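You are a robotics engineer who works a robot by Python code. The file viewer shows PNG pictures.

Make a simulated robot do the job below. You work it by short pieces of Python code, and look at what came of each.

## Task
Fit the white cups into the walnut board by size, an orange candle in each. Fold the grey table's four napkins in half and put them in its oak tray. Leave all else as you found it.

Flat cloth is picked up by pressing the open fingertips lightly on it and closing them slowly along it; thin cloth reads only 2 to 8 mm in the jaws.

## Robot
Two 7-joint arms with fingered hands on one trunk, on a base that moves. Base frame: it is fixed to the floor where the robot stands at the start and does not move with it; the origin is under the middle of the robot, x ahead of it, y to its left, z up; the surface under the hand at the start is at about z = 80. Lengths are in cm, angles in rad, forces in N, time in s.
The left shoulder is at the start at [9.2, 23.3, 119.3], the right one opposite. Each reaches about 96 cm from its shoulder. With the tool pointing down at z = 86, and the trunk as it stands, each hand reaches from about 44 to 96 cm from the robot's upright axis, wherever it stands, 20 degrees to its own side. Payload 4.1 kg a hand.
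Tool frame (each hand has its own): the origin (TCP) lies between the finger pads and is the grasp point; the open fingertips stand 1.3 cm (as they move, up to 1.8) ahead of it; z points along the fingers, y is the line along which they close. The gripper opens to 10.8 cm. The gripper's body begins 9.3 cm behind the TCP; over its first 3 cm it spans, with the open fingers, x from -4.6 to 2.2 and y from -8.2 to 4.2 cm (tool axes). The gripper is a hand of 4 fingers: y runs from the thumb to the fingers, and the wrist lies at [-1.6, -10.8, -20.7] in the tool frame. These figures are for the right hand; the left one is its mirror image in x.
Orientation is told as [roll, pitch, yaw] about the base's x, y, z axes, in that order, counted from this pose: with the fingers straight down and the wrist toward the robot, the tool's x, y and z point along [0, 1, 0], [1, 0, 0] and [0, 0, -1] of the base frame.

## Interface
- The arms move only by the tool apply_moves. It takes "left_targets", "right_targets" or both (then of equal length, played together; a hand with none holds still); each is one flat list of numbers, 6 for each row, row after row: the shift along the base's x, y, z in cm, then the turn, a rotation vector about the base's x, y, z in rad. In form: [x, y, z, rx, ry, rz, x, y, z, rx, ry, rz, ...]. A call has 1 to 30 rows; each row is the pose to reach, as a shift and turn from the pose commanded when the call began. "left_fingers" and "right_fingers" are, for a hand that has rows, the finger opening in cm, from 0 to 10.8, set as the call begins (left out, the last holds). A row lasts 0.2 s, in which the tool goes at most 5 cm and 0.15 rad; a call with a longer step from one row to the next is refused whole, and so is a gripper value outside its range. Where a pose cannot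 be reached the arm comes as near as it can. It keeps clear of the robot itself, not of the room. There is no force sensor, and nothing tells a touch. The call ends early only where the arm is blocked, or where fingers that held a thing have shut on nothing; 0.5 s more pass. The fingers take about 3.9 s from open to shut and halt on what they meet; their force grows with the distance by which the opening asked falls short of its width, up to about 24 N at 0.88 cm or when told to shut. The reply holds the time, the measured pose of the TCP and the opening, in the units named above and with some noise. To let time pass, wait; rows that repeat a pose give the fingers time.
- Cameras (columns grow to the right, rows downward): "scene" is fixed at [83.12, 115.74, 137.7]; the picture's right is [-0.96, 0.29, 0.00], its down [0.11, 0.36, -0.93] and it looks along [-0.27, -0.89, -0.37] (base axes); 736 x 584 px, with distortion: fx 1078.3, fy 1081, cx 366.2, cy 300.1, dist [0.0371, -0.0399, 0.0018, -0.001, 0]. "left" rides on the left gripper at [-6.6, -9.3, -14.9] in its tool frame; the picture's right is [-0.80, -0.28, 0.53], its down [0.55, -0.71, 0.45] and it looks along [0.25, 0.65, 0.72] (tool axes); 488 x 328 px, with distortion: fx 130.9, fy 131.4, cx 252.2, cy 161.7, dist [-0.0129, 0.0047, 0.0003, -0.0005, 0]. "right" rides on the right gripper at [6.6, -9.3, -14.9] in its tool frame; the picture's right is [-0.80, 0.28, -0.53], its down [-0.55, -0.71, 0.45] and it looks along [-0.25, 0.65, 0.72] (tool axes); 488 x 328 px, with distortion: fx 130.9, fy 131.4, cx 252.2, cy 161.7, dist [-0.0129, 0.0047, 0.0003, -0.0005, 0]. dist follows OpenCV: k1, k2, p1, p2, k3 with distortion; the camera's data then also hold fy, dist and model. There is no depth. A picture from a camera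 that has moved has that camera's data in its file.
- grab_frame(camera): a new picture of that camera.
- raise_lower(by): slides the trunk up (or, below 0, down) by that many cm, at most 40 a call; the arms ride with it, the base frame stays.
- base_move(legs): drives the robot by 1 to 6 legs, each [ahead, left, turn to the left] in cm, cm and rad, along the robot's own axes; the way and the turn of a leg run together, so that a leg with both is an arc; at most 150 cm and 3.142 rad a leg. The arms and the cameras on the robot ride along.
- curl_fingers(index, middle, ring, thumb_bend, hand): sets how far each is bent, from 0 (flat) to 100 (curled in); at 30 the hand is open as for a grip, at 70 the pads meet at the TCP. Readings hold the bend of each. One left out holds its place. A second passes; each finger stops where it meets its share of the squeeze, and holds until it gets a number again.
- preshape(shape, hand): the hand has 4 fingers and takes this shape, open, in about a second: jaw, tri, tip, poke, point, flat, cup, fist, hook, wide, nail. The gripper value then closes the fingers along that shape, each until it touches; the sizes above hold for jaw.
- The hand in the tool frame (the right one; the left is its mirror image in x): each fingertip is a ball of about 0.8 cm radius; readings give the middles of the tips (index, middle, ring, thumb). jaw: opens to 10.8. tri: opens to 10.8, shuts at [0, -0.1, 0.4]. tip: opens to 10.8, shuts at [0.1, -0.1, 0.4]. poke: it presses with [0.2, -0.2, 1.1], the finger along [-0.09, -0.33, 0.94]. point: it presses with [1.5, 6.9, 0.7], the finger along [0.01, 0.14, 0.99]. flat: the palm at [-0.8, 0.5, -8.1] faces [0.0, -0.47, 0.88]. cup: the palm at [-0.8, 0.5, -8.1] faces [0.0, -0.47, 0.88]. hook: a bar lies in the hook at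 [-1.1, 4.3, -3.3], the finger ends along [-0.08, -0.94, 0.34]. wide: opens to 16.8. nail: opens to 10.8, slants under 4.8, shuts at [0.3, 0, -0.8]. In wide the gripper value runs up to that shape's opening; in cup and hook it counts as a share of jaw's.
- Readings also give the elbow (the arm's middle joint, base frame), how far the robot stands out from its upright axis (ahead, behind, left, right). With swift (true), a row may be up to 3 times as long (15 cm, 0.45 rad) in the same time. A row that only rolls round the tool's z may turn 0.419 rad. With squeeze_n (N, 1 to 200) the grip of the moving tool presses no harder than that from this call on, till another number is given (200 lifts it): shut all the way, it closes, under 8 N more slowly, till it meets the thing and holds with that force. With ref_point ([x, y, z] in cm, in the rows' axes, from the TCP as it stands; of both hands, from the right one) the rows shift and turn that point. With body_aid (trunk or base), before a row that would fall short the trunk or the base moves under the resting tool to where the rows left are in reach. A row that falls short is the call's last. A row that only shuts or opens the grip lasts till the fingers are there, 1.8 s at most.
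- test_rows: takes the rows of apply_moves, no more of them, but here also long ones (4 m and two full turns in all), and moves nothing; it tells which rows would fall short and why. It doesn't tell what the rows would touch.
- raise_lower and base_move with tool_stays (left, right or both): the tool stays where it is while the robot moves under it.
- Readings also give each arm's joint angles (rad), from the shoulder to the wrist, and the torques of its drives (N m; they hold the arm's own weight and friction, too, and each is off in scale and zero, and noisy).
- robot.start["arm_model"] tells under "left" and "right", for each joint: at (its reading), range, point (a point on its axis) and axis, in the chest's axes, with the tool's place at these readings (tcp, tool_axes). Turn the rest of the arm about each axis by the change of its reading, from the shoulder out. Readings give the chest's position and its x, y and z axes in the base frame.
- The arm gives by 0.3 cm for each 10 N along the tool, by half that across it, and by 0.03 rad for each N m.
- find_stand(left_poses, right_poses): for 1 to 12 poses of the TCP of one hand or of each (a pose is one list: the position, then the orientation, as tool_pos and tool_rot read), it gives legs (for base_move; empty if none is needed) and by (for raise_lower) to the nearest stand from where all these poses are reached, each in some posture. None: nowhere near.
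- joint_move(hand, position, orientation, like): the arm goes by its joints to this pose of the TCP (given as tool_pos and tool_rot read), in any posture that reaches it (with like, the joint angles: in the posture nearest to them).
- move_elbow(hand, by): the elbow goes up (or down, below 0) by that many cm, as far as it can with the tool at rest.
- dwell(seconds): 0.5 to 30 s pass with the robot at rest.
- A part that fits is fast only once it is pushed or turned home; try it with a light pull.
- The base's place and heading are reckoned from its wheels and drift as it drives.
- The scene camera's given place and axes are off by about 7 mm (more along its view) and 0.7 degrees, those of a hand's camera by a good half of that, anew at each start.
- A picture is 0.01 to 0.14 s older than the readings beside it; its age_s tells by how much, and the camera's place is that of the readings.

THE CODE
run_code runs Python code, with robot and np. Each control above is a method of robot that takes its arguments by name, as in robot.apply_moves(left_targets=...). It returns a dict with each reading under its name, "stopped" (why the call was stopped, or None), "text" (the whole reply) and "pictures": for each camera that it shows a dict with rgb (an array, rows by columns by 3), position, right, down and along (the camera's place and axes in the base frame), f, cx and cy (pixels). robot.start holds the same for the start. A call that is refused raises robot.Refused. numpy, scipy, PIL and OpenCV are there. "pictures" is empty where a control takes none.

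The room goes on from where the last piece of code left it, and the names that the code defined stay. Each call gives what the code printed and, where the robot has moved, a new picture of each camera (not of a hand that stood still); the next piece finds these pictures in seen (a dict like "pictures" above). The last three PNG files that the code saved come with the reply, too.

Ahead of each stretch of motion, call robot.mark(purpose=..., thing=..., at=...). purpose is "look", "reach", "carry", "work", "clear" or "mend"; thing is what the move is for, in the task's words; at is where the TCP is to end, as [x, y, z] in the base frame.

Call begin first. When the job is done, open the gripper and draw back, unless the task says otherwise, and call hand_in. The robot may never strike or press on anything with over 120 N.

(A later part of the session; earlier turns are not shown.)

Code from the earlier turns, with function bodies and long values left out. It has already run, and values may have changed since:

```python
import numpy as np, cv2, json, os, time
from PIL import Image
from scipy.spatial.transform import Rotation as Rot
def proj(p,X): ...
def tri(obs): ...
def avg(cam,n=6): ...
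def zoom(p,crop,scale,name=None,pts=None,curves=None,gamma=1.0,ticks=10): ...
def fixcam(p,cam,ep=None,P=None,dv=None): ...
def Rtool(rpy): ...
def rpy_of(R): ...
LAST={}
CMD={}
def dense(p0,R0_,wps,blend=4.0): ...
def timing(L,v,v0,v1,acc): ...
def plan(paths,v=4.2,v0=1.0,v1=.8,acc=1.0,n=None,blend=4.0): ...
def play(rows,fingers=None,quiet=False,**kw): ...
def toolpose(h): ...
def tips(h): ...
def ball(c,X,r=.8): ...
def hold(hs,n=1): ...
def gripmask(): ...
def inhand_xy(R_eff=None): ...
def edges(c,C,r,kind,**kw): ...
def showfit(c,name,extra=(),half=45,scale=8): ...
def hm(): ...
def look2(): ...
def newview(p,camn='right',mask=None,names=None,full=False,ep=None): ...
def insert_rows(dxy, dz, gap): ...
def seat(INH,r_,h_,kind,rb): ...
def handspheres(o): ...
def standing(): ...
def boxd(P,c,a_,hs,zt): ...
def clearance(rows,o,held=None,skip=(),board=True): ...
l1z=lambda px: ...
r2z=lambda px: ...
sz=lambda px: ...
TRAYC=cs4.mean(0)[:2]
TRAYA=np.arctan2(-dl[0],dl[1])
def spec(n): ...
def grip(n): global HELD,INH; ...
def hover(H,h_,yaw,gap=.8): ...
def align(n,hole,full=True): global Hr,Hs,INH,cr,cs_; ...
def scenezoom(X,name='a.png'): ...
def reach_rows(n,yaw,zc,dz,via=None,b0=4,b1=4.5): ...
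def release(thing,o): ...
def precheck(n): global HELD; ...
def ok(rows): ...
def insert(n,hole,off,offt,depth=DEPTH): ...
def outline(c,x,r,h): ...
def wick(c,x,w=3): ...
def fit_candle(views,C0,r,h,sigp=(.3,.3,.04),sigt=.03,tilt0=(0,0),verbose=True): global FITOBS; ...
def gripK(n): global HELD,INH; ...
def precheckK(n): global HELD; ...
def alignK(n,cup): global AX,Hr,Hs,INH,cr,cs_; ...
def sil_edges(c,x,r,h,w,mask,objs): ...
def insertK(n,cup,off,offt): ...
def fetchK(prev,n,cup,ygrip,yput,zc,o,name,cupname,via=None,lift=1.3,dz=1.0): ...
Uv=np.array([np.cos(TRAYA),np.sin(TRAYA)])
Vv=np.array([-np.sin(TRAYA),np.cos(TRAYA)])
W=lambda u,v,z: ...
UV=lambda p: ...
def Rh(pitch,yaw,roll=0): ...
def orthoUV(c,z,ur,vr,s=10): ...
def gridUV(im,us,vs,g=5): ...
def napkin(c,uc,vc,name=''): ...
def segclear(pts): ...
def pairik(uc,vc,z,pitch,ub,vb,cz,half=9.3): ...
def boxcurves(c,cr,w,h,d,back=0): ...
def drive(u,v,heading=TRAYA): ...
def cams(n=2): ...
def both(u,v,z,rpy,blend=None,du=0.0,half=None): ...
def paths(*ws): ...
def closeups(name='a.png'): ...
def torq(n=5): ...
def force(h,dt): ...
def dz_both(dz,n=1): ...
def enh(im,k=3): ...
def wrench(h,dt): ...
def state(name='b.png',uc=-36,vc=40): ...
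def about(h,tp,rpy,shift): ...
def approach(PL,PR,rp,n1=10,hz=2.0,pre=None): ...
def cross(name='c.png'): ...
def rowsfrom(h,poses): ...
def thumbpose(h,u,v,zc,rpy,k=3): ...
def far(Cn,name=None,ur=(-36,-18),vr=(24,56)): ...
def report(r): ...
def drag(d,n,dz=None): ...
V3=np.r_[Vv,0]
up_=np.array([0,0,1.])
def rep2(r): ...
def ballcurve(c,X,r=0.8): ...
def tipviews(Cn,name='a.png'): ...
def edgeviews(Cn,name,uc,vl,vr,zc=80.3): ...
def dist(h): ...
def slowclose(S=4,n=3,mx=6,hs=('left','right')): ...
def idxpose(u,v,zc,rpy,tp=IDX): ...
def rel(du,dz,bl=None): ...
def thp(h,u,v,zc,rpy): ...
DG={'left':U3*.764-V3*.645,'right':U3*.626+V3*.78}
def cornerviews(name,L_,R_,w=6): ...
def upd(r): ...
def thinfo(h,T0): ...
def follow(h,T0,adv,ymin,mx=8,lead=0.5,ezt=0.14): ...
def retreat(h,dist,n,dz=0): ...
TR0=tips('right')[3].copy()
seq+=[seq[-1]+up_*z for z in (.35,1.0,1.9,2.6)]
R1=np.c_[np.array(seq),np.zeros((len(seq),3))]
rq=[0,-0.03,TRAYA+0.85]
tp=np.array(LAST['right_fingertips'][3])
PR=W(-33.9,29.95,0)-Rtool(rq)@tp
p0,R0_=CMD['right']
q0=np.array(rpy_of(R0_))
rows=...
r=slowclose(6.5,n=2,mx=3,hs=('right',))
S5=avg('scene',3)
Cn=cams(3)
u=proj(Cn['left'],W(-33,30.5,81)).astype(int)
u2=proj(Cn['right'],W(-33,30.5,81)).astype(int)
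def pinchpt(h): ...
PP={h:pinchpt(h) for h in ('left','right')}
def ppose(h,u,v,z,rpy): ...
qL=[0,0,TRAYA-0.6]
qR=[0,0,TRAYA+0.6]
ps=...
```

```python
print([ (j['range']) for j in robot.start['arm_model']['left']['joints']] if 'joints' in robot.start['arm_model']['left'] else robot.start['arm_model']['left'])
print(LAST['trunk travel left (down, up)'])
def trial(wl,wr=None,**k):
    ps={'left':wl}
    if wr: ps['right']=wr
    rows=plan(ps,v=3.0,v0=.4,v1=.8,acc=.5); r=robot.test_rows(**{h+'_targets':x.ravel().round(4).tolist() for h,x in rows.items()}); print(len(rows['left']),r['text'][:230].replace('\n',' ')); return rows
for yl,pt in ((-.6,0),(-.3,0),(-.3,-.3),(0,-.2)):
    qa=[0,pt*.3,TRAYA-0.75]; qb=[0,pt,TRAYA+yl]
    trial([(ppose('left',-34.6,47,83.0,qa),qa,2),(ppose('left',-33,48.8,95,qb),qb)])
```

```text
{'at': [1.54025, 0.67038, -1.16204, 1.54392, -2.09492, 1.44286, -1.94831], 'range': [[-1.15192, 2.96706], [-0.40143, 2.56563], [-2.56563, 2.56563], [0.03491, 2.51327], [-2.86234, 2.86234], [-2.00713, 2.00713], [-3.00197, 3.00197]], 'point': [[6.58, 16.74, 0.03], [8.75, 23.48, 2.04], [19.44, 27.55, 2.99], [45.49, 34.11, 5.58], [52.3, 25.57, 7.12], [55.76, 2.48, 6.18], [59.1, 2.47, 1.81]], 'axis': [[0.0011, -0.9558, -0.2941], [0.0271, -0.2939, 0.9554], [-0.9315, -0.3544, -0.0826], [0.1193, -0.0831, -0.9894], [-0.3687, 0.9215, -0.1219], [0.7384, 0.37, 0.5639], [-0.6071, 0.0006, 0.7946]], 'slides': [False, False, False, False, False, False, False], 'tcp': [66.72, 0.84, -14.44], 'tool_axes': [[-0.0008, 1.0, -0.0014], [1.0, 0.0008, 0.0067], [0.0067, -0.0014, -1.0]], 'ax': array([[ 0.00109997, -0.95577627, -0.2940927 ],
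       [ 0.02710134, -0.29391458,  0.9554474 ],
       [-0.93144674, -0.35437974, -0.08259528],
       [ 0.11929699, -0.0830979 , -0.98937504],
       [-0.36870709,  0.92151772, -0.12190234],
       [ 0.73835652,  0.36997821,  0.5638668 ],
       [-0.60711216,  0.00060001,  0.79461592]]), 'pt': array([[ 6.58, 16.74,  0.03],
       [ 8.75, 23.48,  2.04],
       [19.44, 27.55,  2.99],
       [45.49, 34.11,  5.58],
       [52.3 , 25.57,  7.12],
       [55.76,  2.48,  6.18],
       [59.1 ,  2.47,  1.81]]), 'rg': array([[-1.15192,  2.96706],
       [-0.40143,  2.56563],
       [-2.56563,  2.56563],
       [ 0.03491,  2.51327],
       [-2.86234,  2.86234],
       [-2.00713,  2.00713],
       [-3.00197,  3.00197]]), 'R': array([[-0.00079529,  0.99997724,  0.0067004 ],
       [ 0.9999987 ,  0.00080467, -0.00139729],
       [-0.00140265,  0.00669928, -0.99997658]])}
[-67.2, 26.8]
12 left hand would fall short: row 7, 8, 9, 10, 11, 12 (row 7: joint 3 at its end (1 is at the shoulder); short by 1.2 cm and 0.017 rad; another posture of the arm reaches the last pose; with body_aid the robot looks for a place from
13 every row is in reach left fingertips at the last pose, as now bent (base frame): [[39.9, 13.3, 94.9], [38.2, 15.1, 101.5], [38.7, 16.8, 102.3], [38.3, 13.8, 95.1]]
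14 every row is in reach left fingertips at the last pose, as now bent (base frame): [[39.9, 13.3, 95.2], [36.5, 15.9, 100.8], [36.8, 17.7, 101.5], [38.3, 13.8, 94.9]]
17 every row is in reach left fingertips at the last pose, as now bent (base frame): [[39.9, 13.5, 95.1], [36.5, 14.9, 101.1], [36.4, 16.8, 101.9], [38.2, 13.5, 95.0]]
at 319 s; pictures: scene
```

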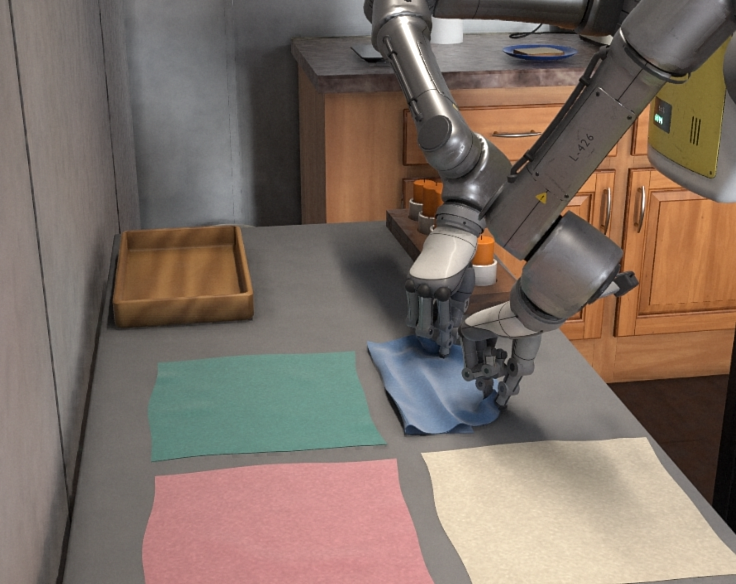

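```python
qaL=[0,-.09,TRAYA-0.75]; qbL=[0,-.3,TRAYA-0.3]; qaR=[0,-.09,TRAYA+0.7]; qbR=[0,-.3,TRAYA+0.35]
ps={'left':[(ppose('left',-34.6,47,83.2,qaL),qaL,2),(ppose('left',-31,48.8,96,qbL),qbL)],'right':[(ppose('right',-32.6,31.6,83.2,qaR),qaR,2),(ppose('right',-31,29.8,96,qbR),qbR)]}
rows=plan(ps,v=3.0,v0=.4,v1=.8,acc=.5)
for h in rows: rows[h][:3,2]+=np.array([.25,.3,.15])
ok(rows)
robot.mark(purpose='work',thing='blue napkin',at=ps['right'][-1][0].round(1).tolist())
r=play(rows,{'left':0,'right':0},quiet=True,squeeze_n=10); rep2(r)
print(LAST['left_joint angles'],LAST['right_joint angles'])
S5=avg('scene',3); zoom(S5,(340,170,625,445),4,'a21.png',gamma=.9)
```

```text
14 rows: every row is in reach
t 322.3 None
   left ez 0.08 open 0.92 idx [0.02, 1.88, 0.36] th [-0.31, 0.33, 0.17] z 96.20 95.92 d 1.60 F [-26.   10.5  21.6]
   right ez 0.00 open 0.0 idx [0.43, 0.24, 0.42] th [0.04, -1.24, 0.4] z 96.24 95.82 d 1.53 F [-1.3  3.9  5.5]
[1.66, 1.836, -1.876, 2.377, -2.471, 0.504, -1.944] [1.824, 0.419, -1.536, 2.035, -2.398, 1.379, -1.295]
at 322 s; pictures: scene, right, left, a21.png
```

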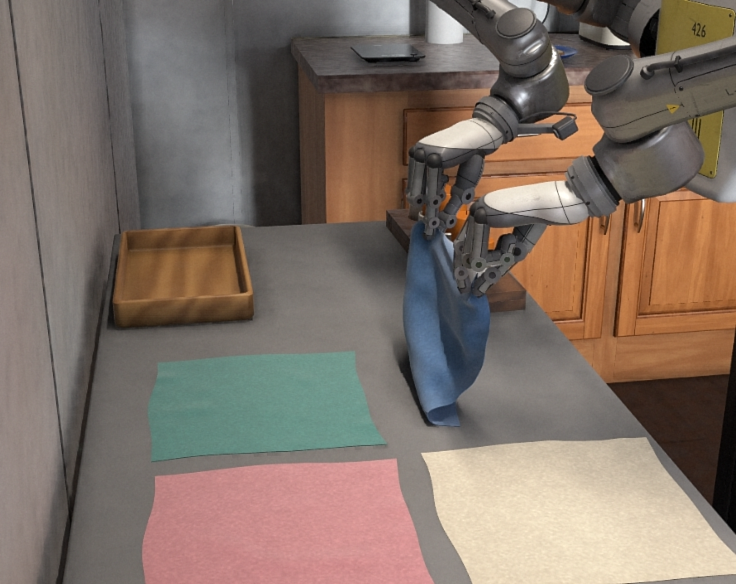

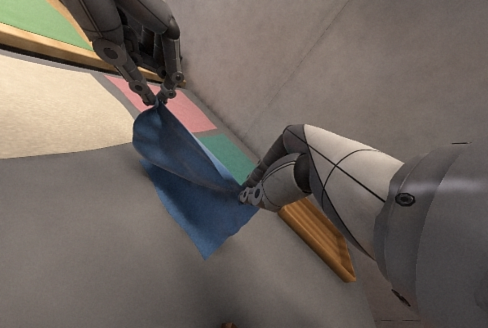

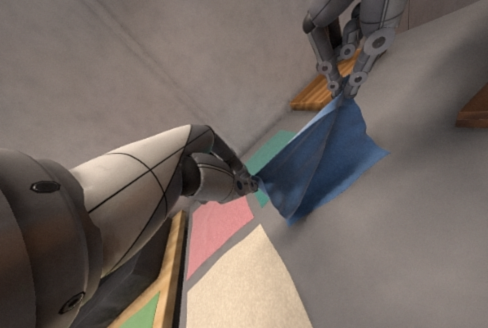

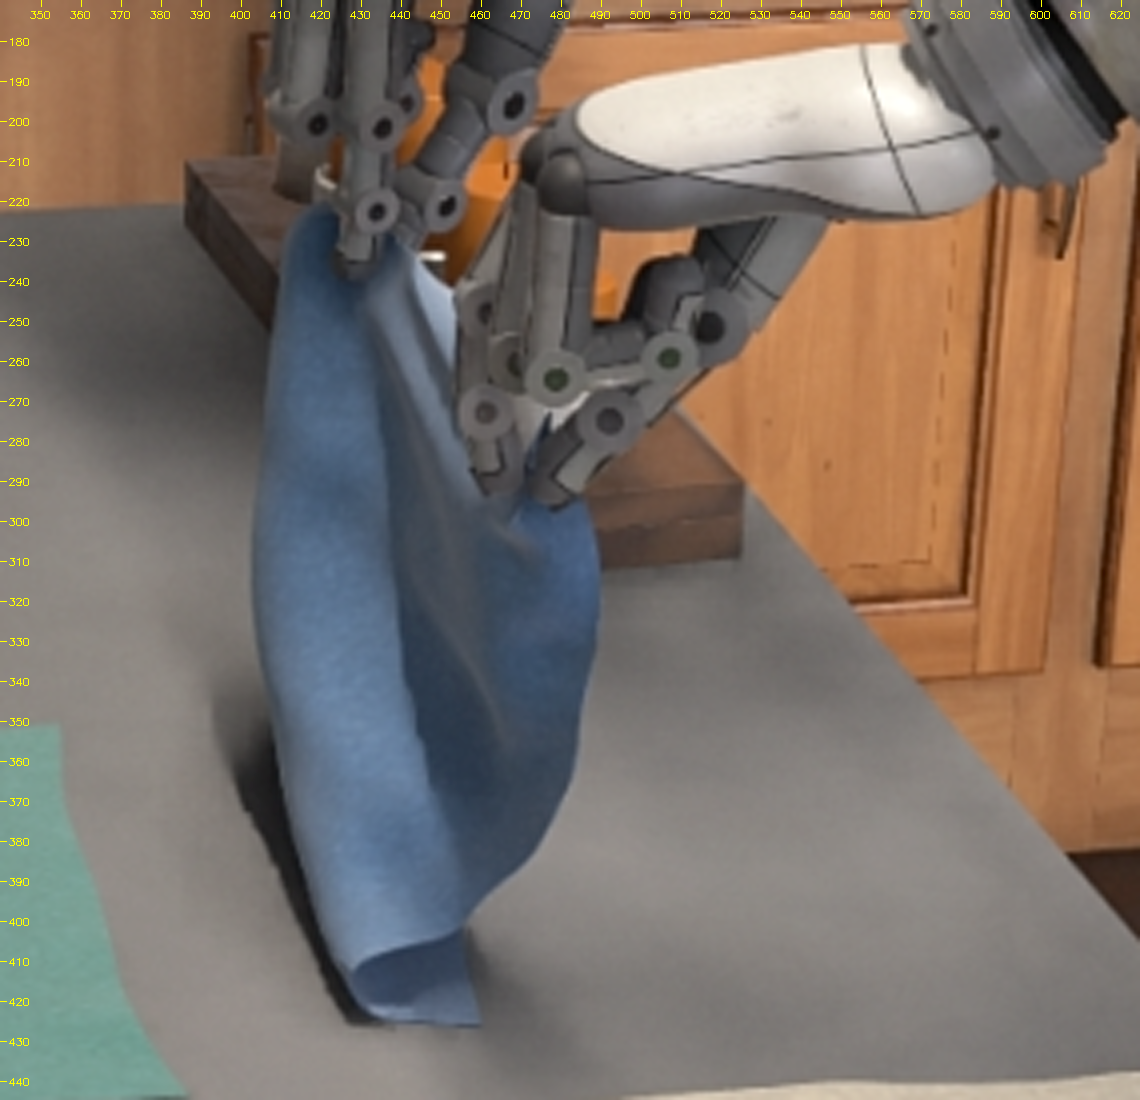

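```python
HALFD=9.8
def pair(u,v,z,pitch,yl=-.6,yr=.5,bl=None,half=None,du=0.0,dz=0.0):
    hf=HALFD if half is None else half; o={}
    for h,sg,y in (('left',1,yl),('right',-1,yr)):
        q=rpy_of(Rot.from_rotvec(-V3*pitch).as_matrix()@Rtool([0,0,TRAYA+y]))
        o[h]=(ppose(h,u+sg*du,v+sg*hf,z+sg*dz,q),q)+((bl,) if bl is not None else ())
    return o
def hs_tip(h):
    ch=[[(0,.8,.4,.85),(.3,2.4,-1.8,.95),(.8,3.6,-4,1.),(1.2,3.4,-9,1.3)],[(-1,-.5,-5,.85),(-1,.5,-3.3,.95),(-1,3.4,-3.6,1.),(-1,3.6,-9,1.3)],
        [(-2.8,-.8,-6,.85),(-2.8,.3,-4.2,.9),(-2.8,3.4,-4.2,1.),(-3,3,-9,1.4)],[(0,-.9,.3,.9),(-.1,-2,-1.7,1.1),(0,-3.8,-4.8,1.4),(.3,-3.5,-8,2.)],
        [(-3,1,-10,2.),(0,1,-10,2.),(0,-4,-12,2.3),(-3,-4,-12,2.3)],[(6.6,-9.3,-14.9,2.5),(-1.6,-10.8,-20.7,5)]]
    S_=np.concatenate([np.linspace(c[i],c[i+1],4) for c in ch for i in range(len(c)-1)])
    if h=='left': S_[:,0]*=-1
    return S_
def check(rows):
    out={}
    for h,x in rows.items():
        S_=hs_tip(h); um=-99; rim=99; cand=99
        for row in x:
            Pw=CMD[h][0]+row[:3]+S_[:,:3]@(Rot.from_rotvec(row[3:]).as_matrix()@CMD[h][1]).T
            uv=(Pw[:,:2]-TRAYC)@np.c_[Uv,Vv]; um=max(um,(uv[:,0]+S_[:,3]).max())
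            a=np.abs(uv); o=np.maximum(a-[9.4,15.8],0); dout=np.hypot(o[:,0],o[:,1]); din=np.maximum(np.minimum(8.5-a[:,0],14.9-a[:,1]),0)
            rim=min(rim,(np.hypot(np.maximum(dout,din),np.maximum(Pw[:,2]-84.0,0))-S_[:,3]).min())
            cand=min(cand,(np.hypot(np.hypot(np.maximum(np.abs(uv[:,0]+42.3)-5.3,0),np.maximum(np.abs(uv[:,1]+2.5)-21.5,0)),np.maximum(Pw[:,2]-93,0))-S_[:,3]).min())
        out[h]='umax %.1f rim %.1f cand %.1f'%(um,rim,cand)
    cl=[CMD[h][0]+rows[h][:,:3]+Rot.from_rotvec(rows[h][:,3:]).apply(CMD[h][1]@np.array([-6.6 if h=='left' else 6.6,-9.3,-14.9])) for h in rows]
    print(out,'cams %.1f'%(np.linalg.norm(cl[0]-cl[-1],axis=1).min()))
def tst(rows):
    r=robot.test_rows(**{h+'_targets':x.ravel().round(4).tolist() for h,x in rows.items()}); print(len(list(rows.values())[0]),r['text'].split('\n')[0][:260]); return 'every row is in reach' in r['text']
for p1,p2,p3,yl,yr in ((.4,.5,.2,-.6,.5),(.4,.45,.15,-.5,.35),(.5,.6,.3,-.7,.5)):
    ps=paths(pair(-28,39,106,p1,-.35,.35),pair(-22,18,109,p1,-.45,.4),pair(-14,0,108.5,p1,yl,yr),pair(-6,0,104,p1,yl,yr),pair(5.5,0,92,p2,yl,yr,1.5),pair(-4.5,0,82.6,p3,yl,yr))
    rows=plan(ps,v=4.4,v0=2,v1=2); rows={h:x[:30] for h,x in rows.items()}; tst(rows); check(rows)
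```

```text
22 every row is in reach
{'left': 'umax 6.7 rim -0.1 cand 15.2', 'right': 'umax 7.8 rim 1.0 cand 11.7'} cams 14.3
22 every row is in reach
{'left': 'umax 6.8 rim -0.0 cand 15.9', 'right': 'umax 7.9 rim 1.0 cand 11.7'} cams 14.3
22 every row is in reach
{'left': 'umax 6.3 rim -0.3 cand 14.0', 'right': 'umax 7.1 rim 0.6 cand 11.6'} cams 14.2
at 323 s; pictures: scene
```

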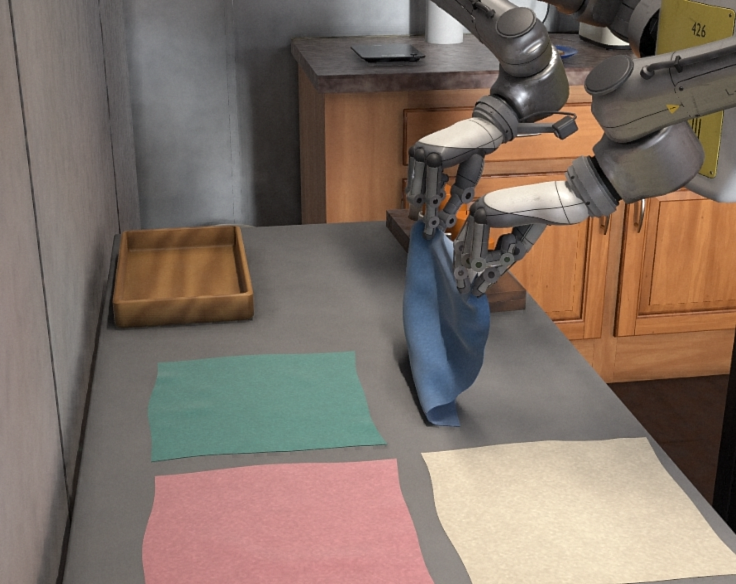

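```python
ps=paths(pair(-29,38,107,.35,-.35,.35),pair(-22,18,109,.35,-.5,.42),pair(-14,0,108.5,.35,-.65,.5))
rows=plan(ps,v=4.2,v0=1.2,v1=.6,acc=.7); assert tst(rows); check(rows)
robot.mark(purpose='carry',thing='blue napkin',at=ps['right'][-1][0].round(1).tolist())
r=play(rows,quiet=True); rep2(r)
S5=avg('scene',3); zoom(S5,(90,40,450,340),4,'a22.png',gamma=.9)
Cn=cams(2)
Image.fromarray(np.concatenate([zoom(Cn[k],(0,0,488,328),2,None,gamma=.8,ticks=0) for k in ('left','right')],1)).save('h22.png')
```

```text
16 every row is in reach
{'left': 'umax -11.1 rim 23.8 cand 21.5', 'right': 'umax -10.0 rim 24.1 cand 11.0'} cams 14.3
   err left [-0.06 -0.34  0.12] [-0.003  0.001 -0.001]
t 327.0 None
   left ez 0.12 open 0.9 idx [-0.18, 1.96, 0.41] th [-0.43, 0.65, 0.12] z 108.70 108.56 d 1.36 F [-14.6  15.  -13.7]
   right ez 0.08 open 0.0 idx [0.35, 0.28, 0.35] th [0.08, -1.15, 0.5] z 108.86 108.33 d 1.46 F [-15.6   0.8   7.1]
at 328 s; pictures: scene, right, left, a22.png, h22.png
```

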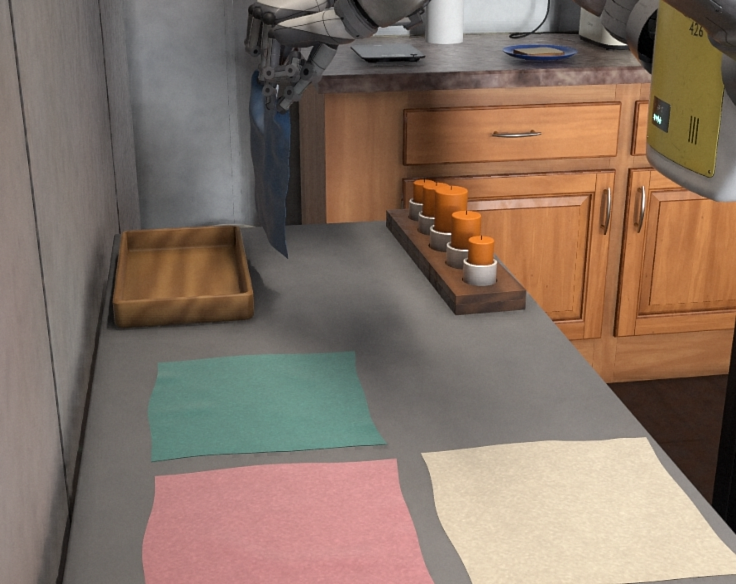

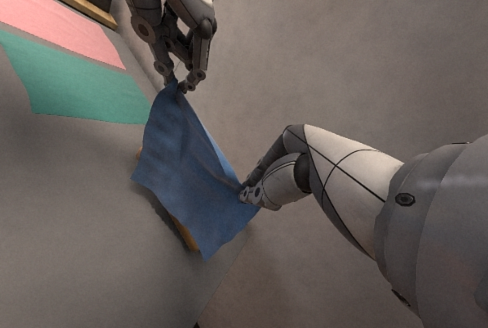

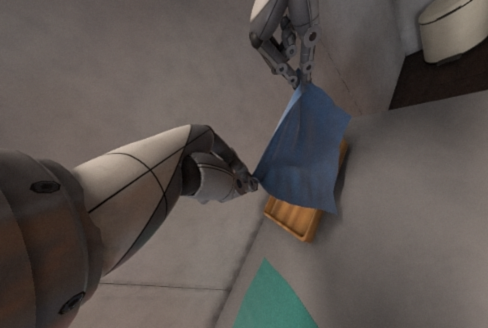

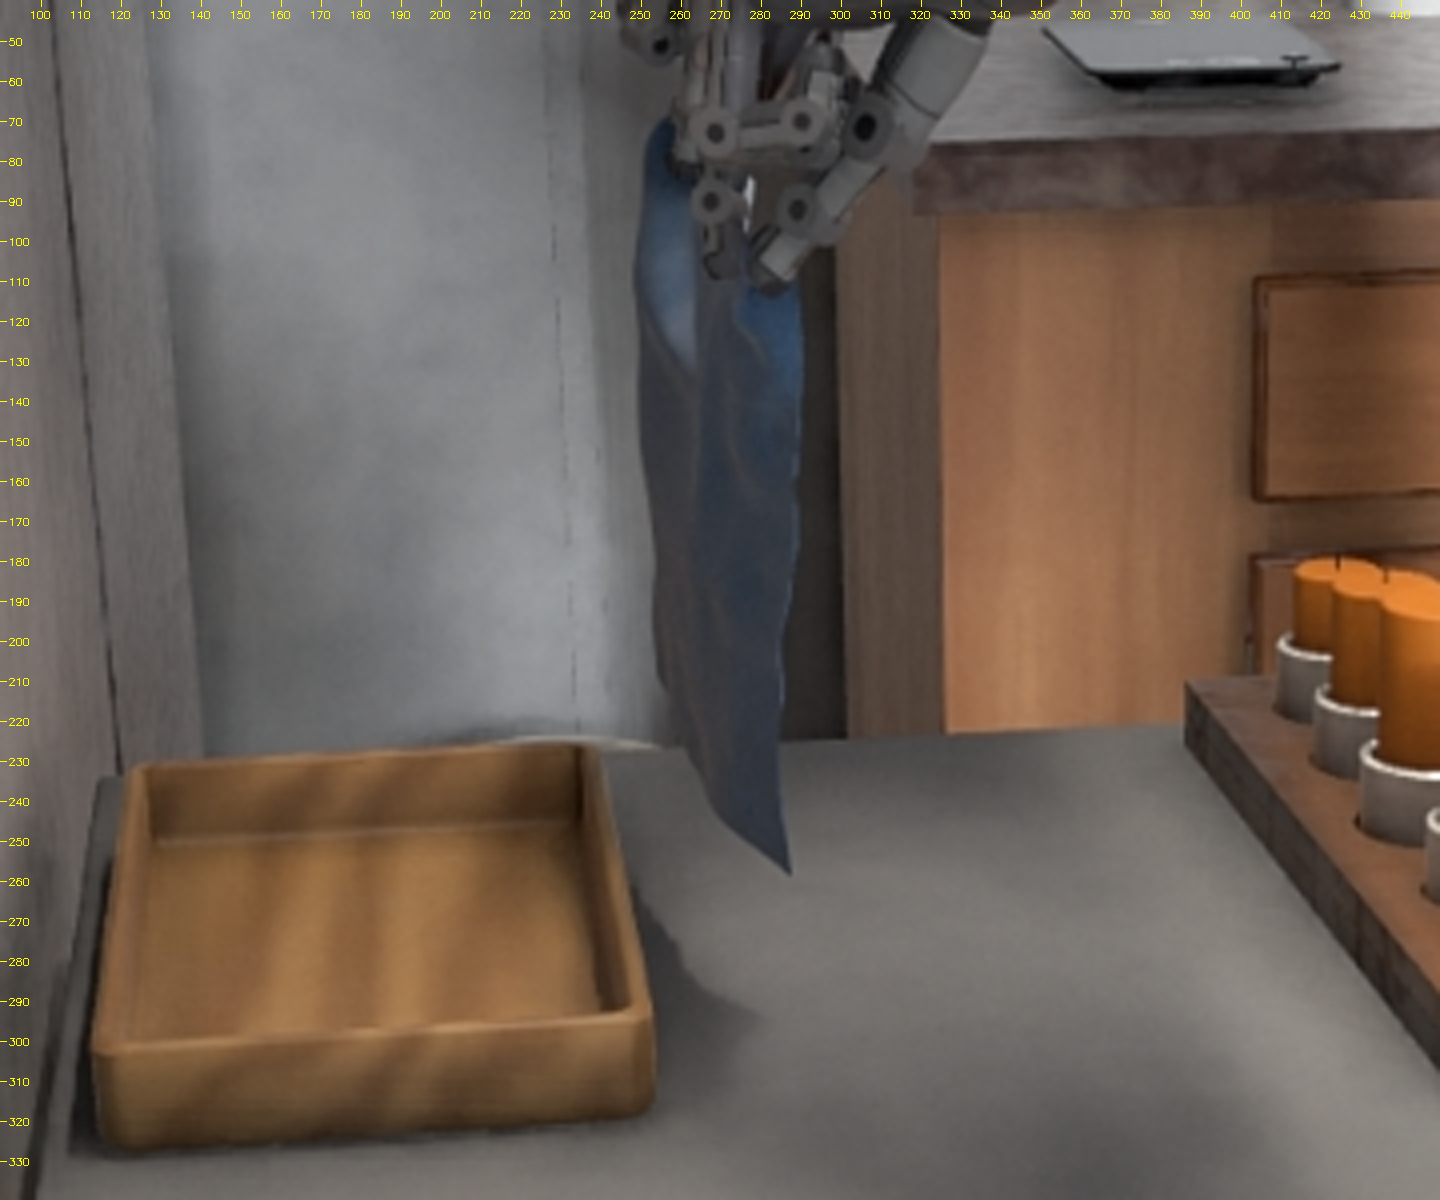

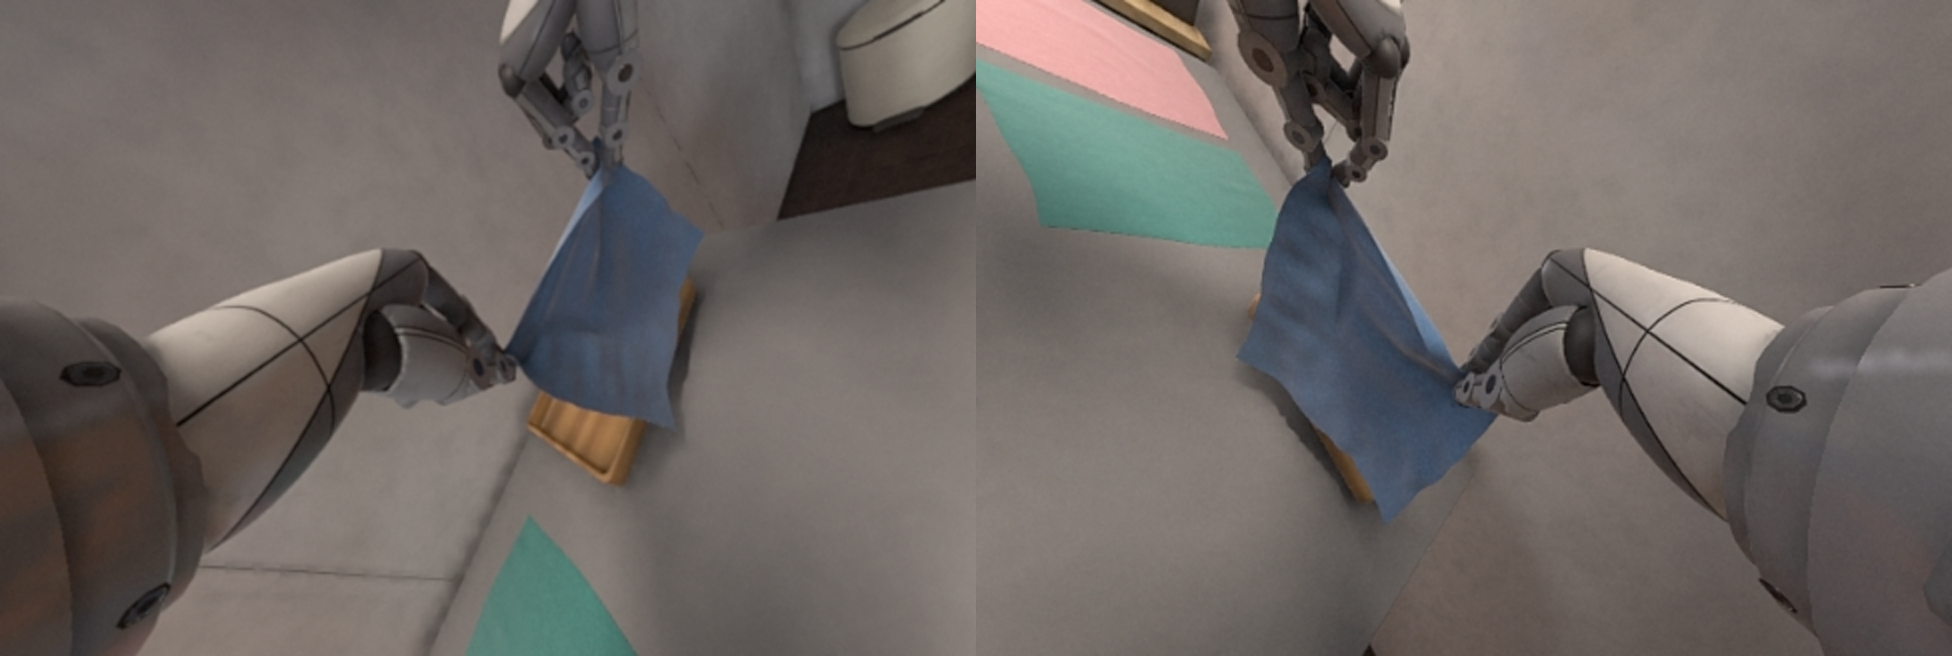

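```python
cs=fixcam(S5,'scene')
for nm,obs in (('BL',[(cs,(288,258.5)),(Cn['left'],(337.3,214)),(Cn['right'],(130.3,178))]),('BL2',[(Cn['left'],(337.3,214)),(Cn['right'],(130.3,178))]),('BR',[(Cn['left'],(351.5,117)),(Cn['right'],(204,260))])):
    X,e=tri([(c,np.array(uv,float)) for c,uv in obs]); print(nm,np.round(UV(X),2),X[2].round(2),e)
for h in PP: T=tips(h); X=(T[0]+T[3])/2; print(h,np.round(UV(X),2),X[2].round(2))
ims=[]
for k,o in (('left','right'),('right','left'),('left','left'),('right','right')):
    u=proj(Cn[k],(tips(o)[0]+tips(o)[3])/2).astype(int); ims.append(zoom(Cn[k],(u[0]-24,u[1]-24,u[0]+24,u[1]+30),10,None,gamma=.6,ticks=0))
Image.fromarray(np.concatenate(ims,1)).save('c22.png')
```

```text
BL [-15.14   6.34] 85.63 [array([-1.3, -0.6]), array([0.8, 0.6]), array([-0.2,  0. ])]
BL2 [-15.07   6.31] 85.73 [array([0.4, 0.1]), array([ 0.4, -0.2])]
BR [-13.39 -16.72] 90.71 [array([0.2, 0. ]), array([ 0.2, -0.2])]
left [-13.89   9.24] 108.63
right [-13.93  -9.71] 108.6
at 328 s; pictures: c22.png
```

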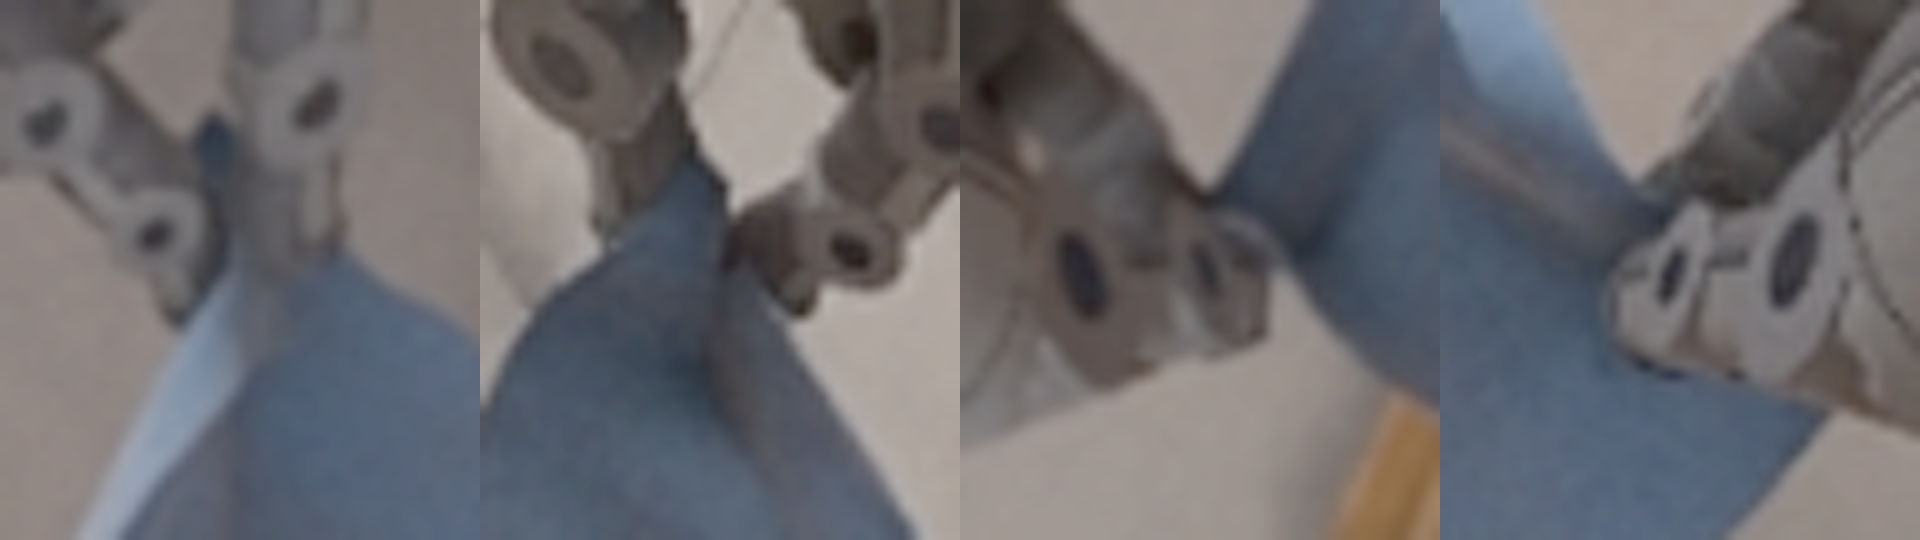

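```python
Cn=cams(6)
def stretch(im):
    f=im.astype(float); lo,hi=np.percentile(f,1),np.percentile(f,99); return (255*np.clip((f-lo)/(hi-lo),0,1)).astype(np.uint8)
a=stretch(zoom(Cn['left'],(240,55,370,225),7,None,gamma=.8)); b=stretch(zoom(Cn['right'],(120,70,280,270),6,None,gamma=.8))
H_=max(a.shape[0],b.shape[0]); pad=lambda x:np.pad(x,((0,H_-x.shape[0]),(0,0),(0,0)))
Image.fromarray(np.concatenate([pad(a),pad(b)],1)).save('c23.png')
S6=avg('scene',5); Image.fromarray(stretch(zoom(S6,(225,50,325,270),6,None,gamma=.7))).save('a23.png')
```

```text
at 328 s; pictures: c23.png, a23.png
```

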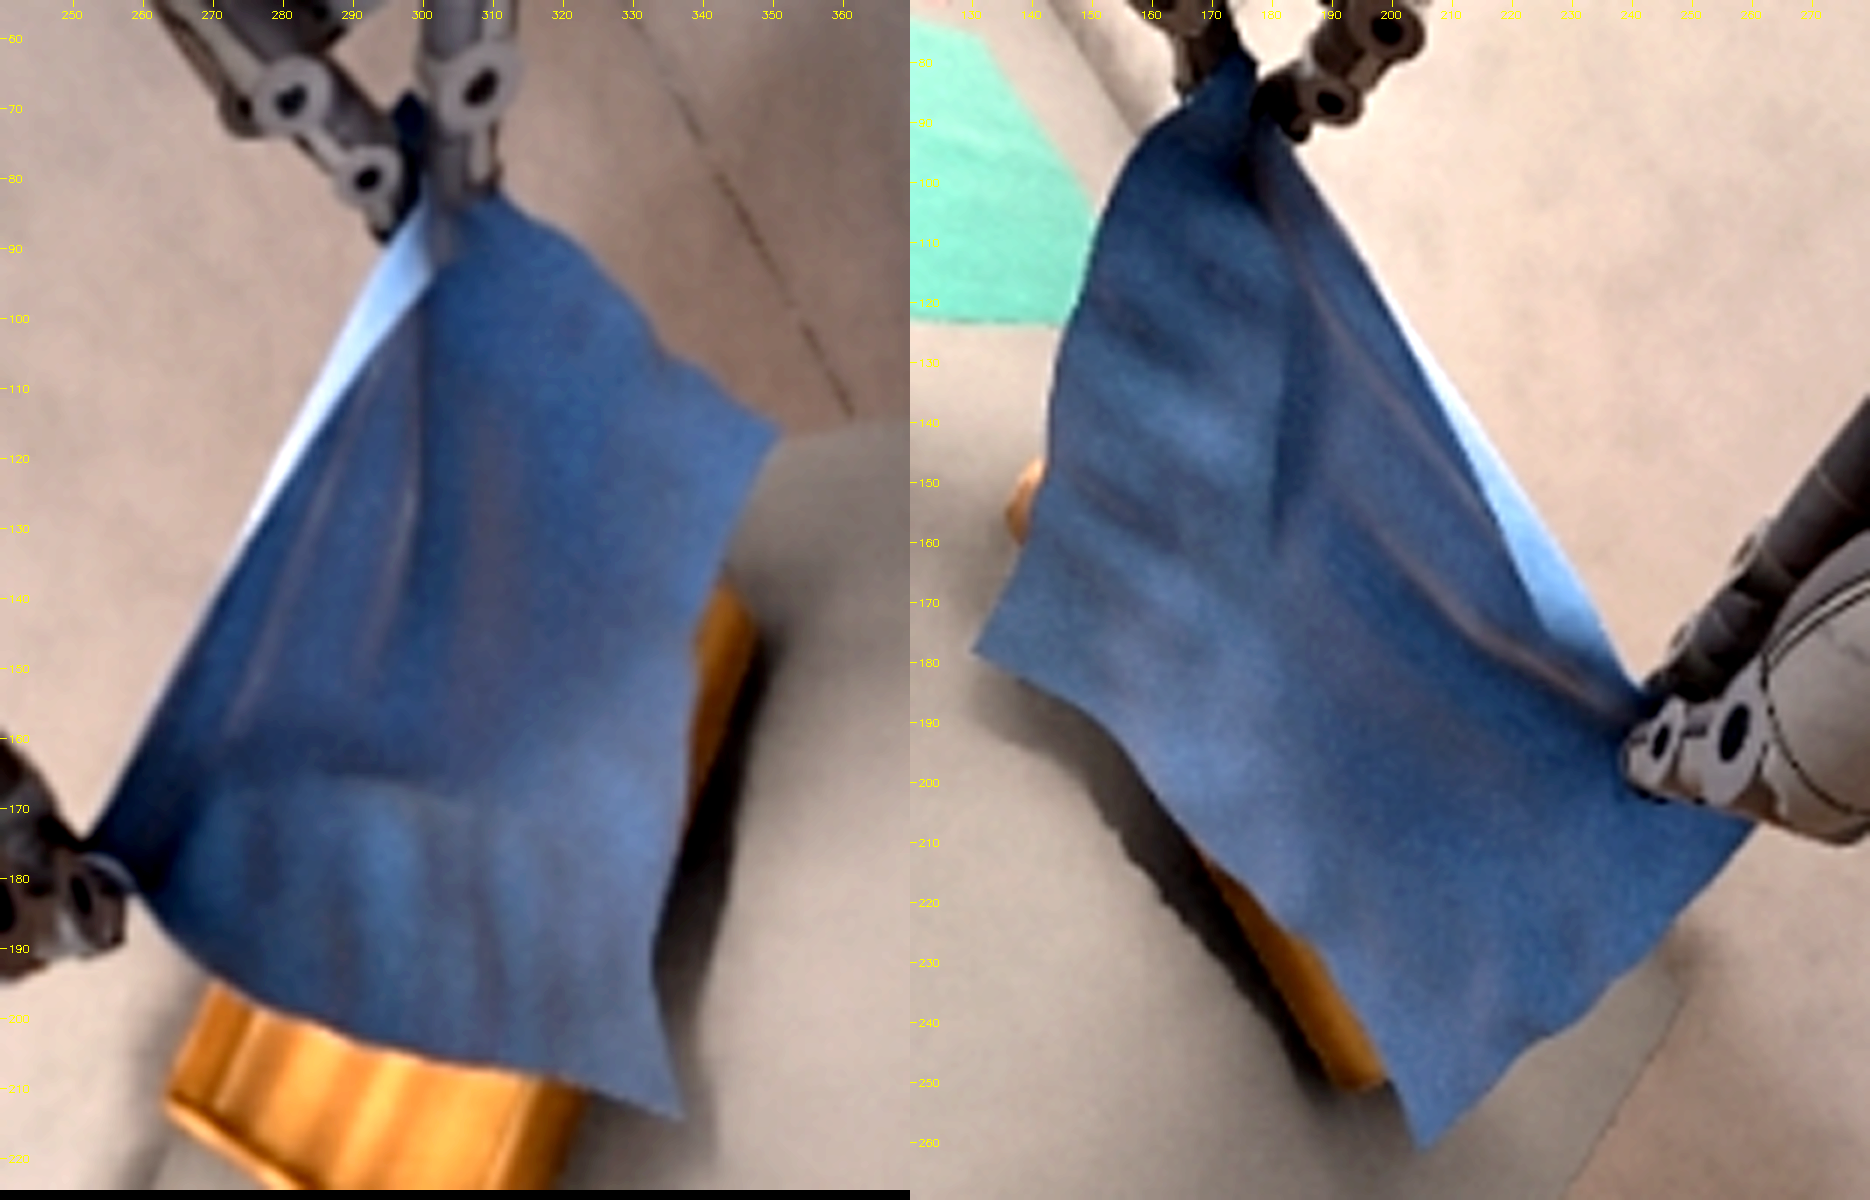

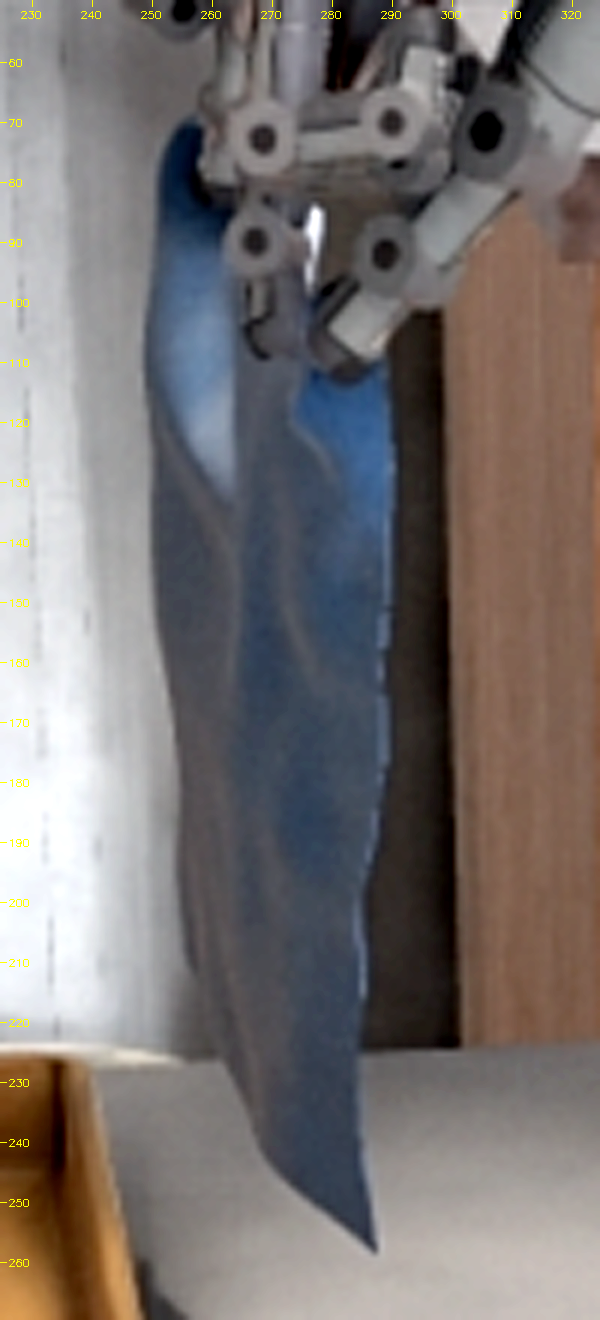

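```python
PP={h:pinchpt(h) for h in ('left','right')}
def pair2(uL,zL,uR,zR,pitch,vL=9.7,vR=-8.7,yl=-.65,yr=.5,bl=None):
    o={}
    for h,u,v,z,y in (('left',uL,vL,zL,yl),('right',uR,vR,zR,yr)):
        q=rpy_of(Rot.from_rotvec(-V3*pitch).as_matrix()@Rtool([0,0,TRAYA+y]))
        o[h]=(ppose(h,u,v,z,q),q)+((bl,) if bl is not None else ())
    return o
def synced(wps,v=2.4,v0=.6,v1=.6,acc=.6):
    """both hands timed by the same waypoint parameter"""
    D={h:dense(*CMD[h],[w[h] for w in wps],2.0) for h in ('left','right')}
    st=np.max([np.maximum(np.linalg.norm(np.diff(d[:,:3],axis=0),axis=1),1.1*np.linalg.norm(np.diff(d[:,3:],axis=0),axis=1)) for d in D.values()],0)
    al=np.r_[0,np.cumsum(st+1e-9)]; s,t=timing(al[-1],v,v0,v1,acc); N=int(np.ceil(t[-1])); ss=np.interp(np.arange(1,N+1)/N*t[-1],t,s); rows={}
    for h,d in D.items():
        x=np.stack([np.interp(ss,al,d[:,k]) for k in range(6)],1); x[:,:3]-=CMD[h][0]; x[:,3:]/=30; rows[h]=x
    return rows
wps=[pair2(-7.2,108.2,-7.6,104.4,.35,bl=2.5),pair2(-6.2,104.2,-6.7,100.2,.35,bl=1.5),pair2(6.0,92.4,5.8,88.4,.4)]
rows=synced(wps,v=2.0); assert tst(rows); check(rows)
robot.mark(purpose='work',thing='blue napkin',at=wps[-1]['right'][0].round(1).tolist())
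r=play(rows,quiet=True); rep2(r)
def trayviews(name,zc=81.1,n=2):
    Cn=cams(n); Cn['scene']=fixcam(avg('scene',3),'scene')
    Image.fromarray(np.concatenate([gridUV(*orthoUV(c,zc,(-12,12),(-17,17),18),g=2) for c in Cn.values()],1)).save(name); return Cn
Cn=trayviews('b24.png'); zoom(Cn['scene'],(90,150,330,340),6,'a24.png',gamma=.8)
```

```text
17 right hand would fall short: row 11, 12, 13, 14, 15, 16, 17 (row 11: joint 7 at its end (1 is at the shoulder); short by 0.7 cm and 0.0 rad; another posture of the arm reaches the last pose; with body_aid the robot looks for a place from which the rows are in 
Traceback (most recent call last):
  File "code118", line 17, in <module>
    rows=synced(wps,v=2.0); assert tst(rows); check(rows)
                                   ~~~^^^^^^
AssertionError
at 328 s; pictures: scene
```

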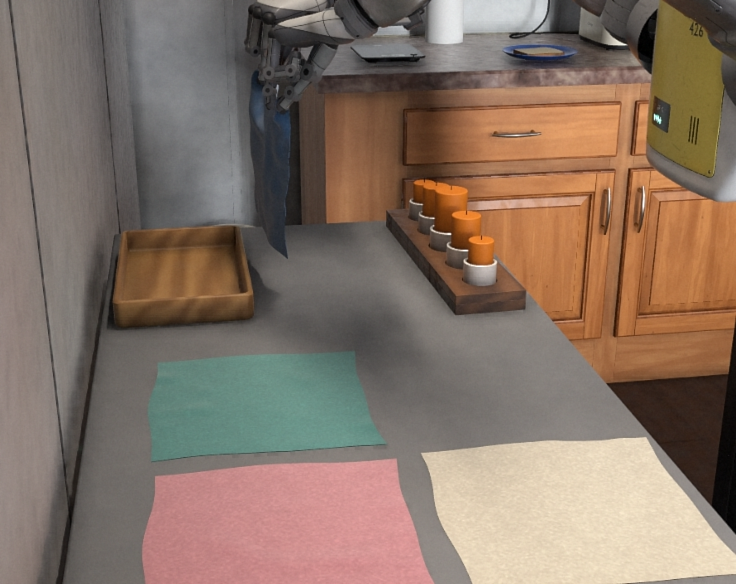

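```python
print(LAST['right_joint angles'],LAST['left_joint angles'])
for yr,pt,pe in ((.3,.4,.1),(.15,.45,.1),(.3,.55,.2),(.5,.65,.3)):
    wps=[pair2(-7.2,108.2,-7.6,104.4,.35,bl=2.5,yr=(yr+.5)/2),pair2(-6.2,104.2,-6.7,100.2,.37,bl=1.5,yr=yr),pair2(6.0,92.4,5.8,88.4,pt,yr=yr,bl=.5),pair2(-4,83,-1.5,83.7,pe,yr=yr)]
    rows=synced(wps,v=2.4); print(yr,pt,pe); tst(rows); check(rows)
```

```text
[1.773, 1.443, -1.693, 1.787, -1.67, 0.525, -2.812] [1.953, 0.742, -1.618, 1.679, -2.018, 0.815, -2.162]
0.3 0.4 0.1
20 every row is in reach
{'left': 'umax 8.0 rim 1.0 cand 17.2', 'right': 'umax 8.7 rim 4.1 cand 20.7'} cams 16.6
0.15 0.45 0.1
21 every row is in reach
{'left': 'umax 8.0 rim 1.0 cand 17.2', 'right': 'umax 8.3 rim 4.0 cand 20.3'} cams 15.2
0.3 0.55 0.2
20 every row is in reach
{'left': 'umax 7.3 rim 0.5 cand 15.6', 'right': 'umax 7.8 rim 3.6 cand 19.1'} cams 16.6
0.5 0.65 0.3
20 every row is in reach
{'left': 'umax 6.8 rim 0.1 cand 14.3', 'right': 'umax 7.5 rim 3.3 cand 17.9'} cams 18.6
at 328 s; pictures: scene
```

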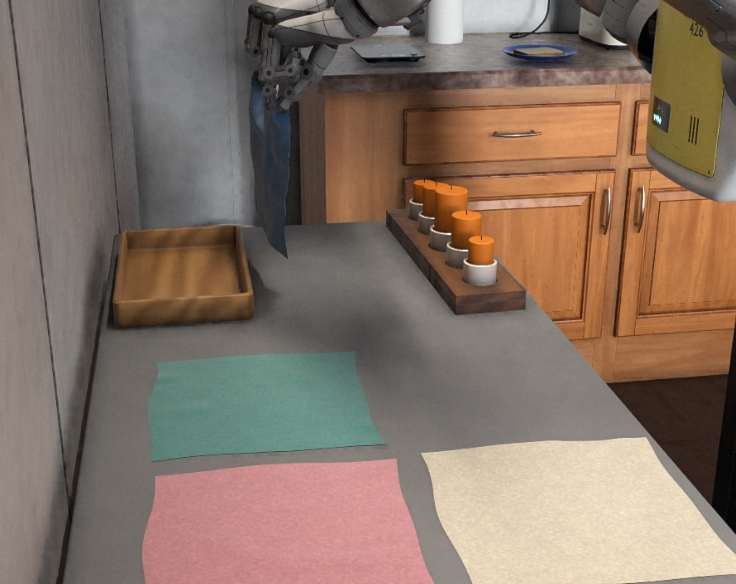

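```python
yr=.3
wps=[pair2(-7.2,108.2,-7.6,104.4,.35,bl=2.5,yr=.4),pair2(-6.2,104.2,-6.7,100.2,.37,bl=1.5,yr=yr),pair2(6.0,92.4,5.8,88.4,.45,yr=yr)]
rows=synced(wps,v=2.0); assert tst(rows); check(rows)
robot.mark(purpose='work',thing='blue napkin',at=wps[-1]['right'][0].round(1).tolist())
r=play(rows,quiet=True); rep2(r)
def trayviews(name,zc=81.1,n=2):
    Cn=cams(n); Cn['scene']=fixcam(avg('scene',3),'scene')
    Image.fromarray(np.concatenate([gridUV(*orthoUV(c,zc,(-12,12),(-17,17),18),g=2) for c in Cn.values()],1)).save(name); return Cn
Cn=trayviews('b24.png'); zoom(Cn['scene'],(90,150,330,340),6,'a24.png',gamma=.8)
```

```text
17 every row is in reach
{'left': 'umax 8.3 rim 7.6 cand 21.7', 'right': 'umax 8.9 rim 4.4 cand 20.6'} cams 16.7
t 331.7 None
   left ez -0.01 open 0.88 idx [0.03, 1.99, 0.41] th [-0.3, 0.63, 0.17] z 92.58 92.24 d 1.42 F [-19.1  16.8 -16.1]
   right ez 0.15 open 0.0 idx [0.31, 0.31, 0.37] th [0.01, -1.11, 0.51] z 88.90 88.22 d 1.46 F [ 1.   4.4 -6.4]
at 332 s; pictures: scene, right, left, b24.png, a24.png
```

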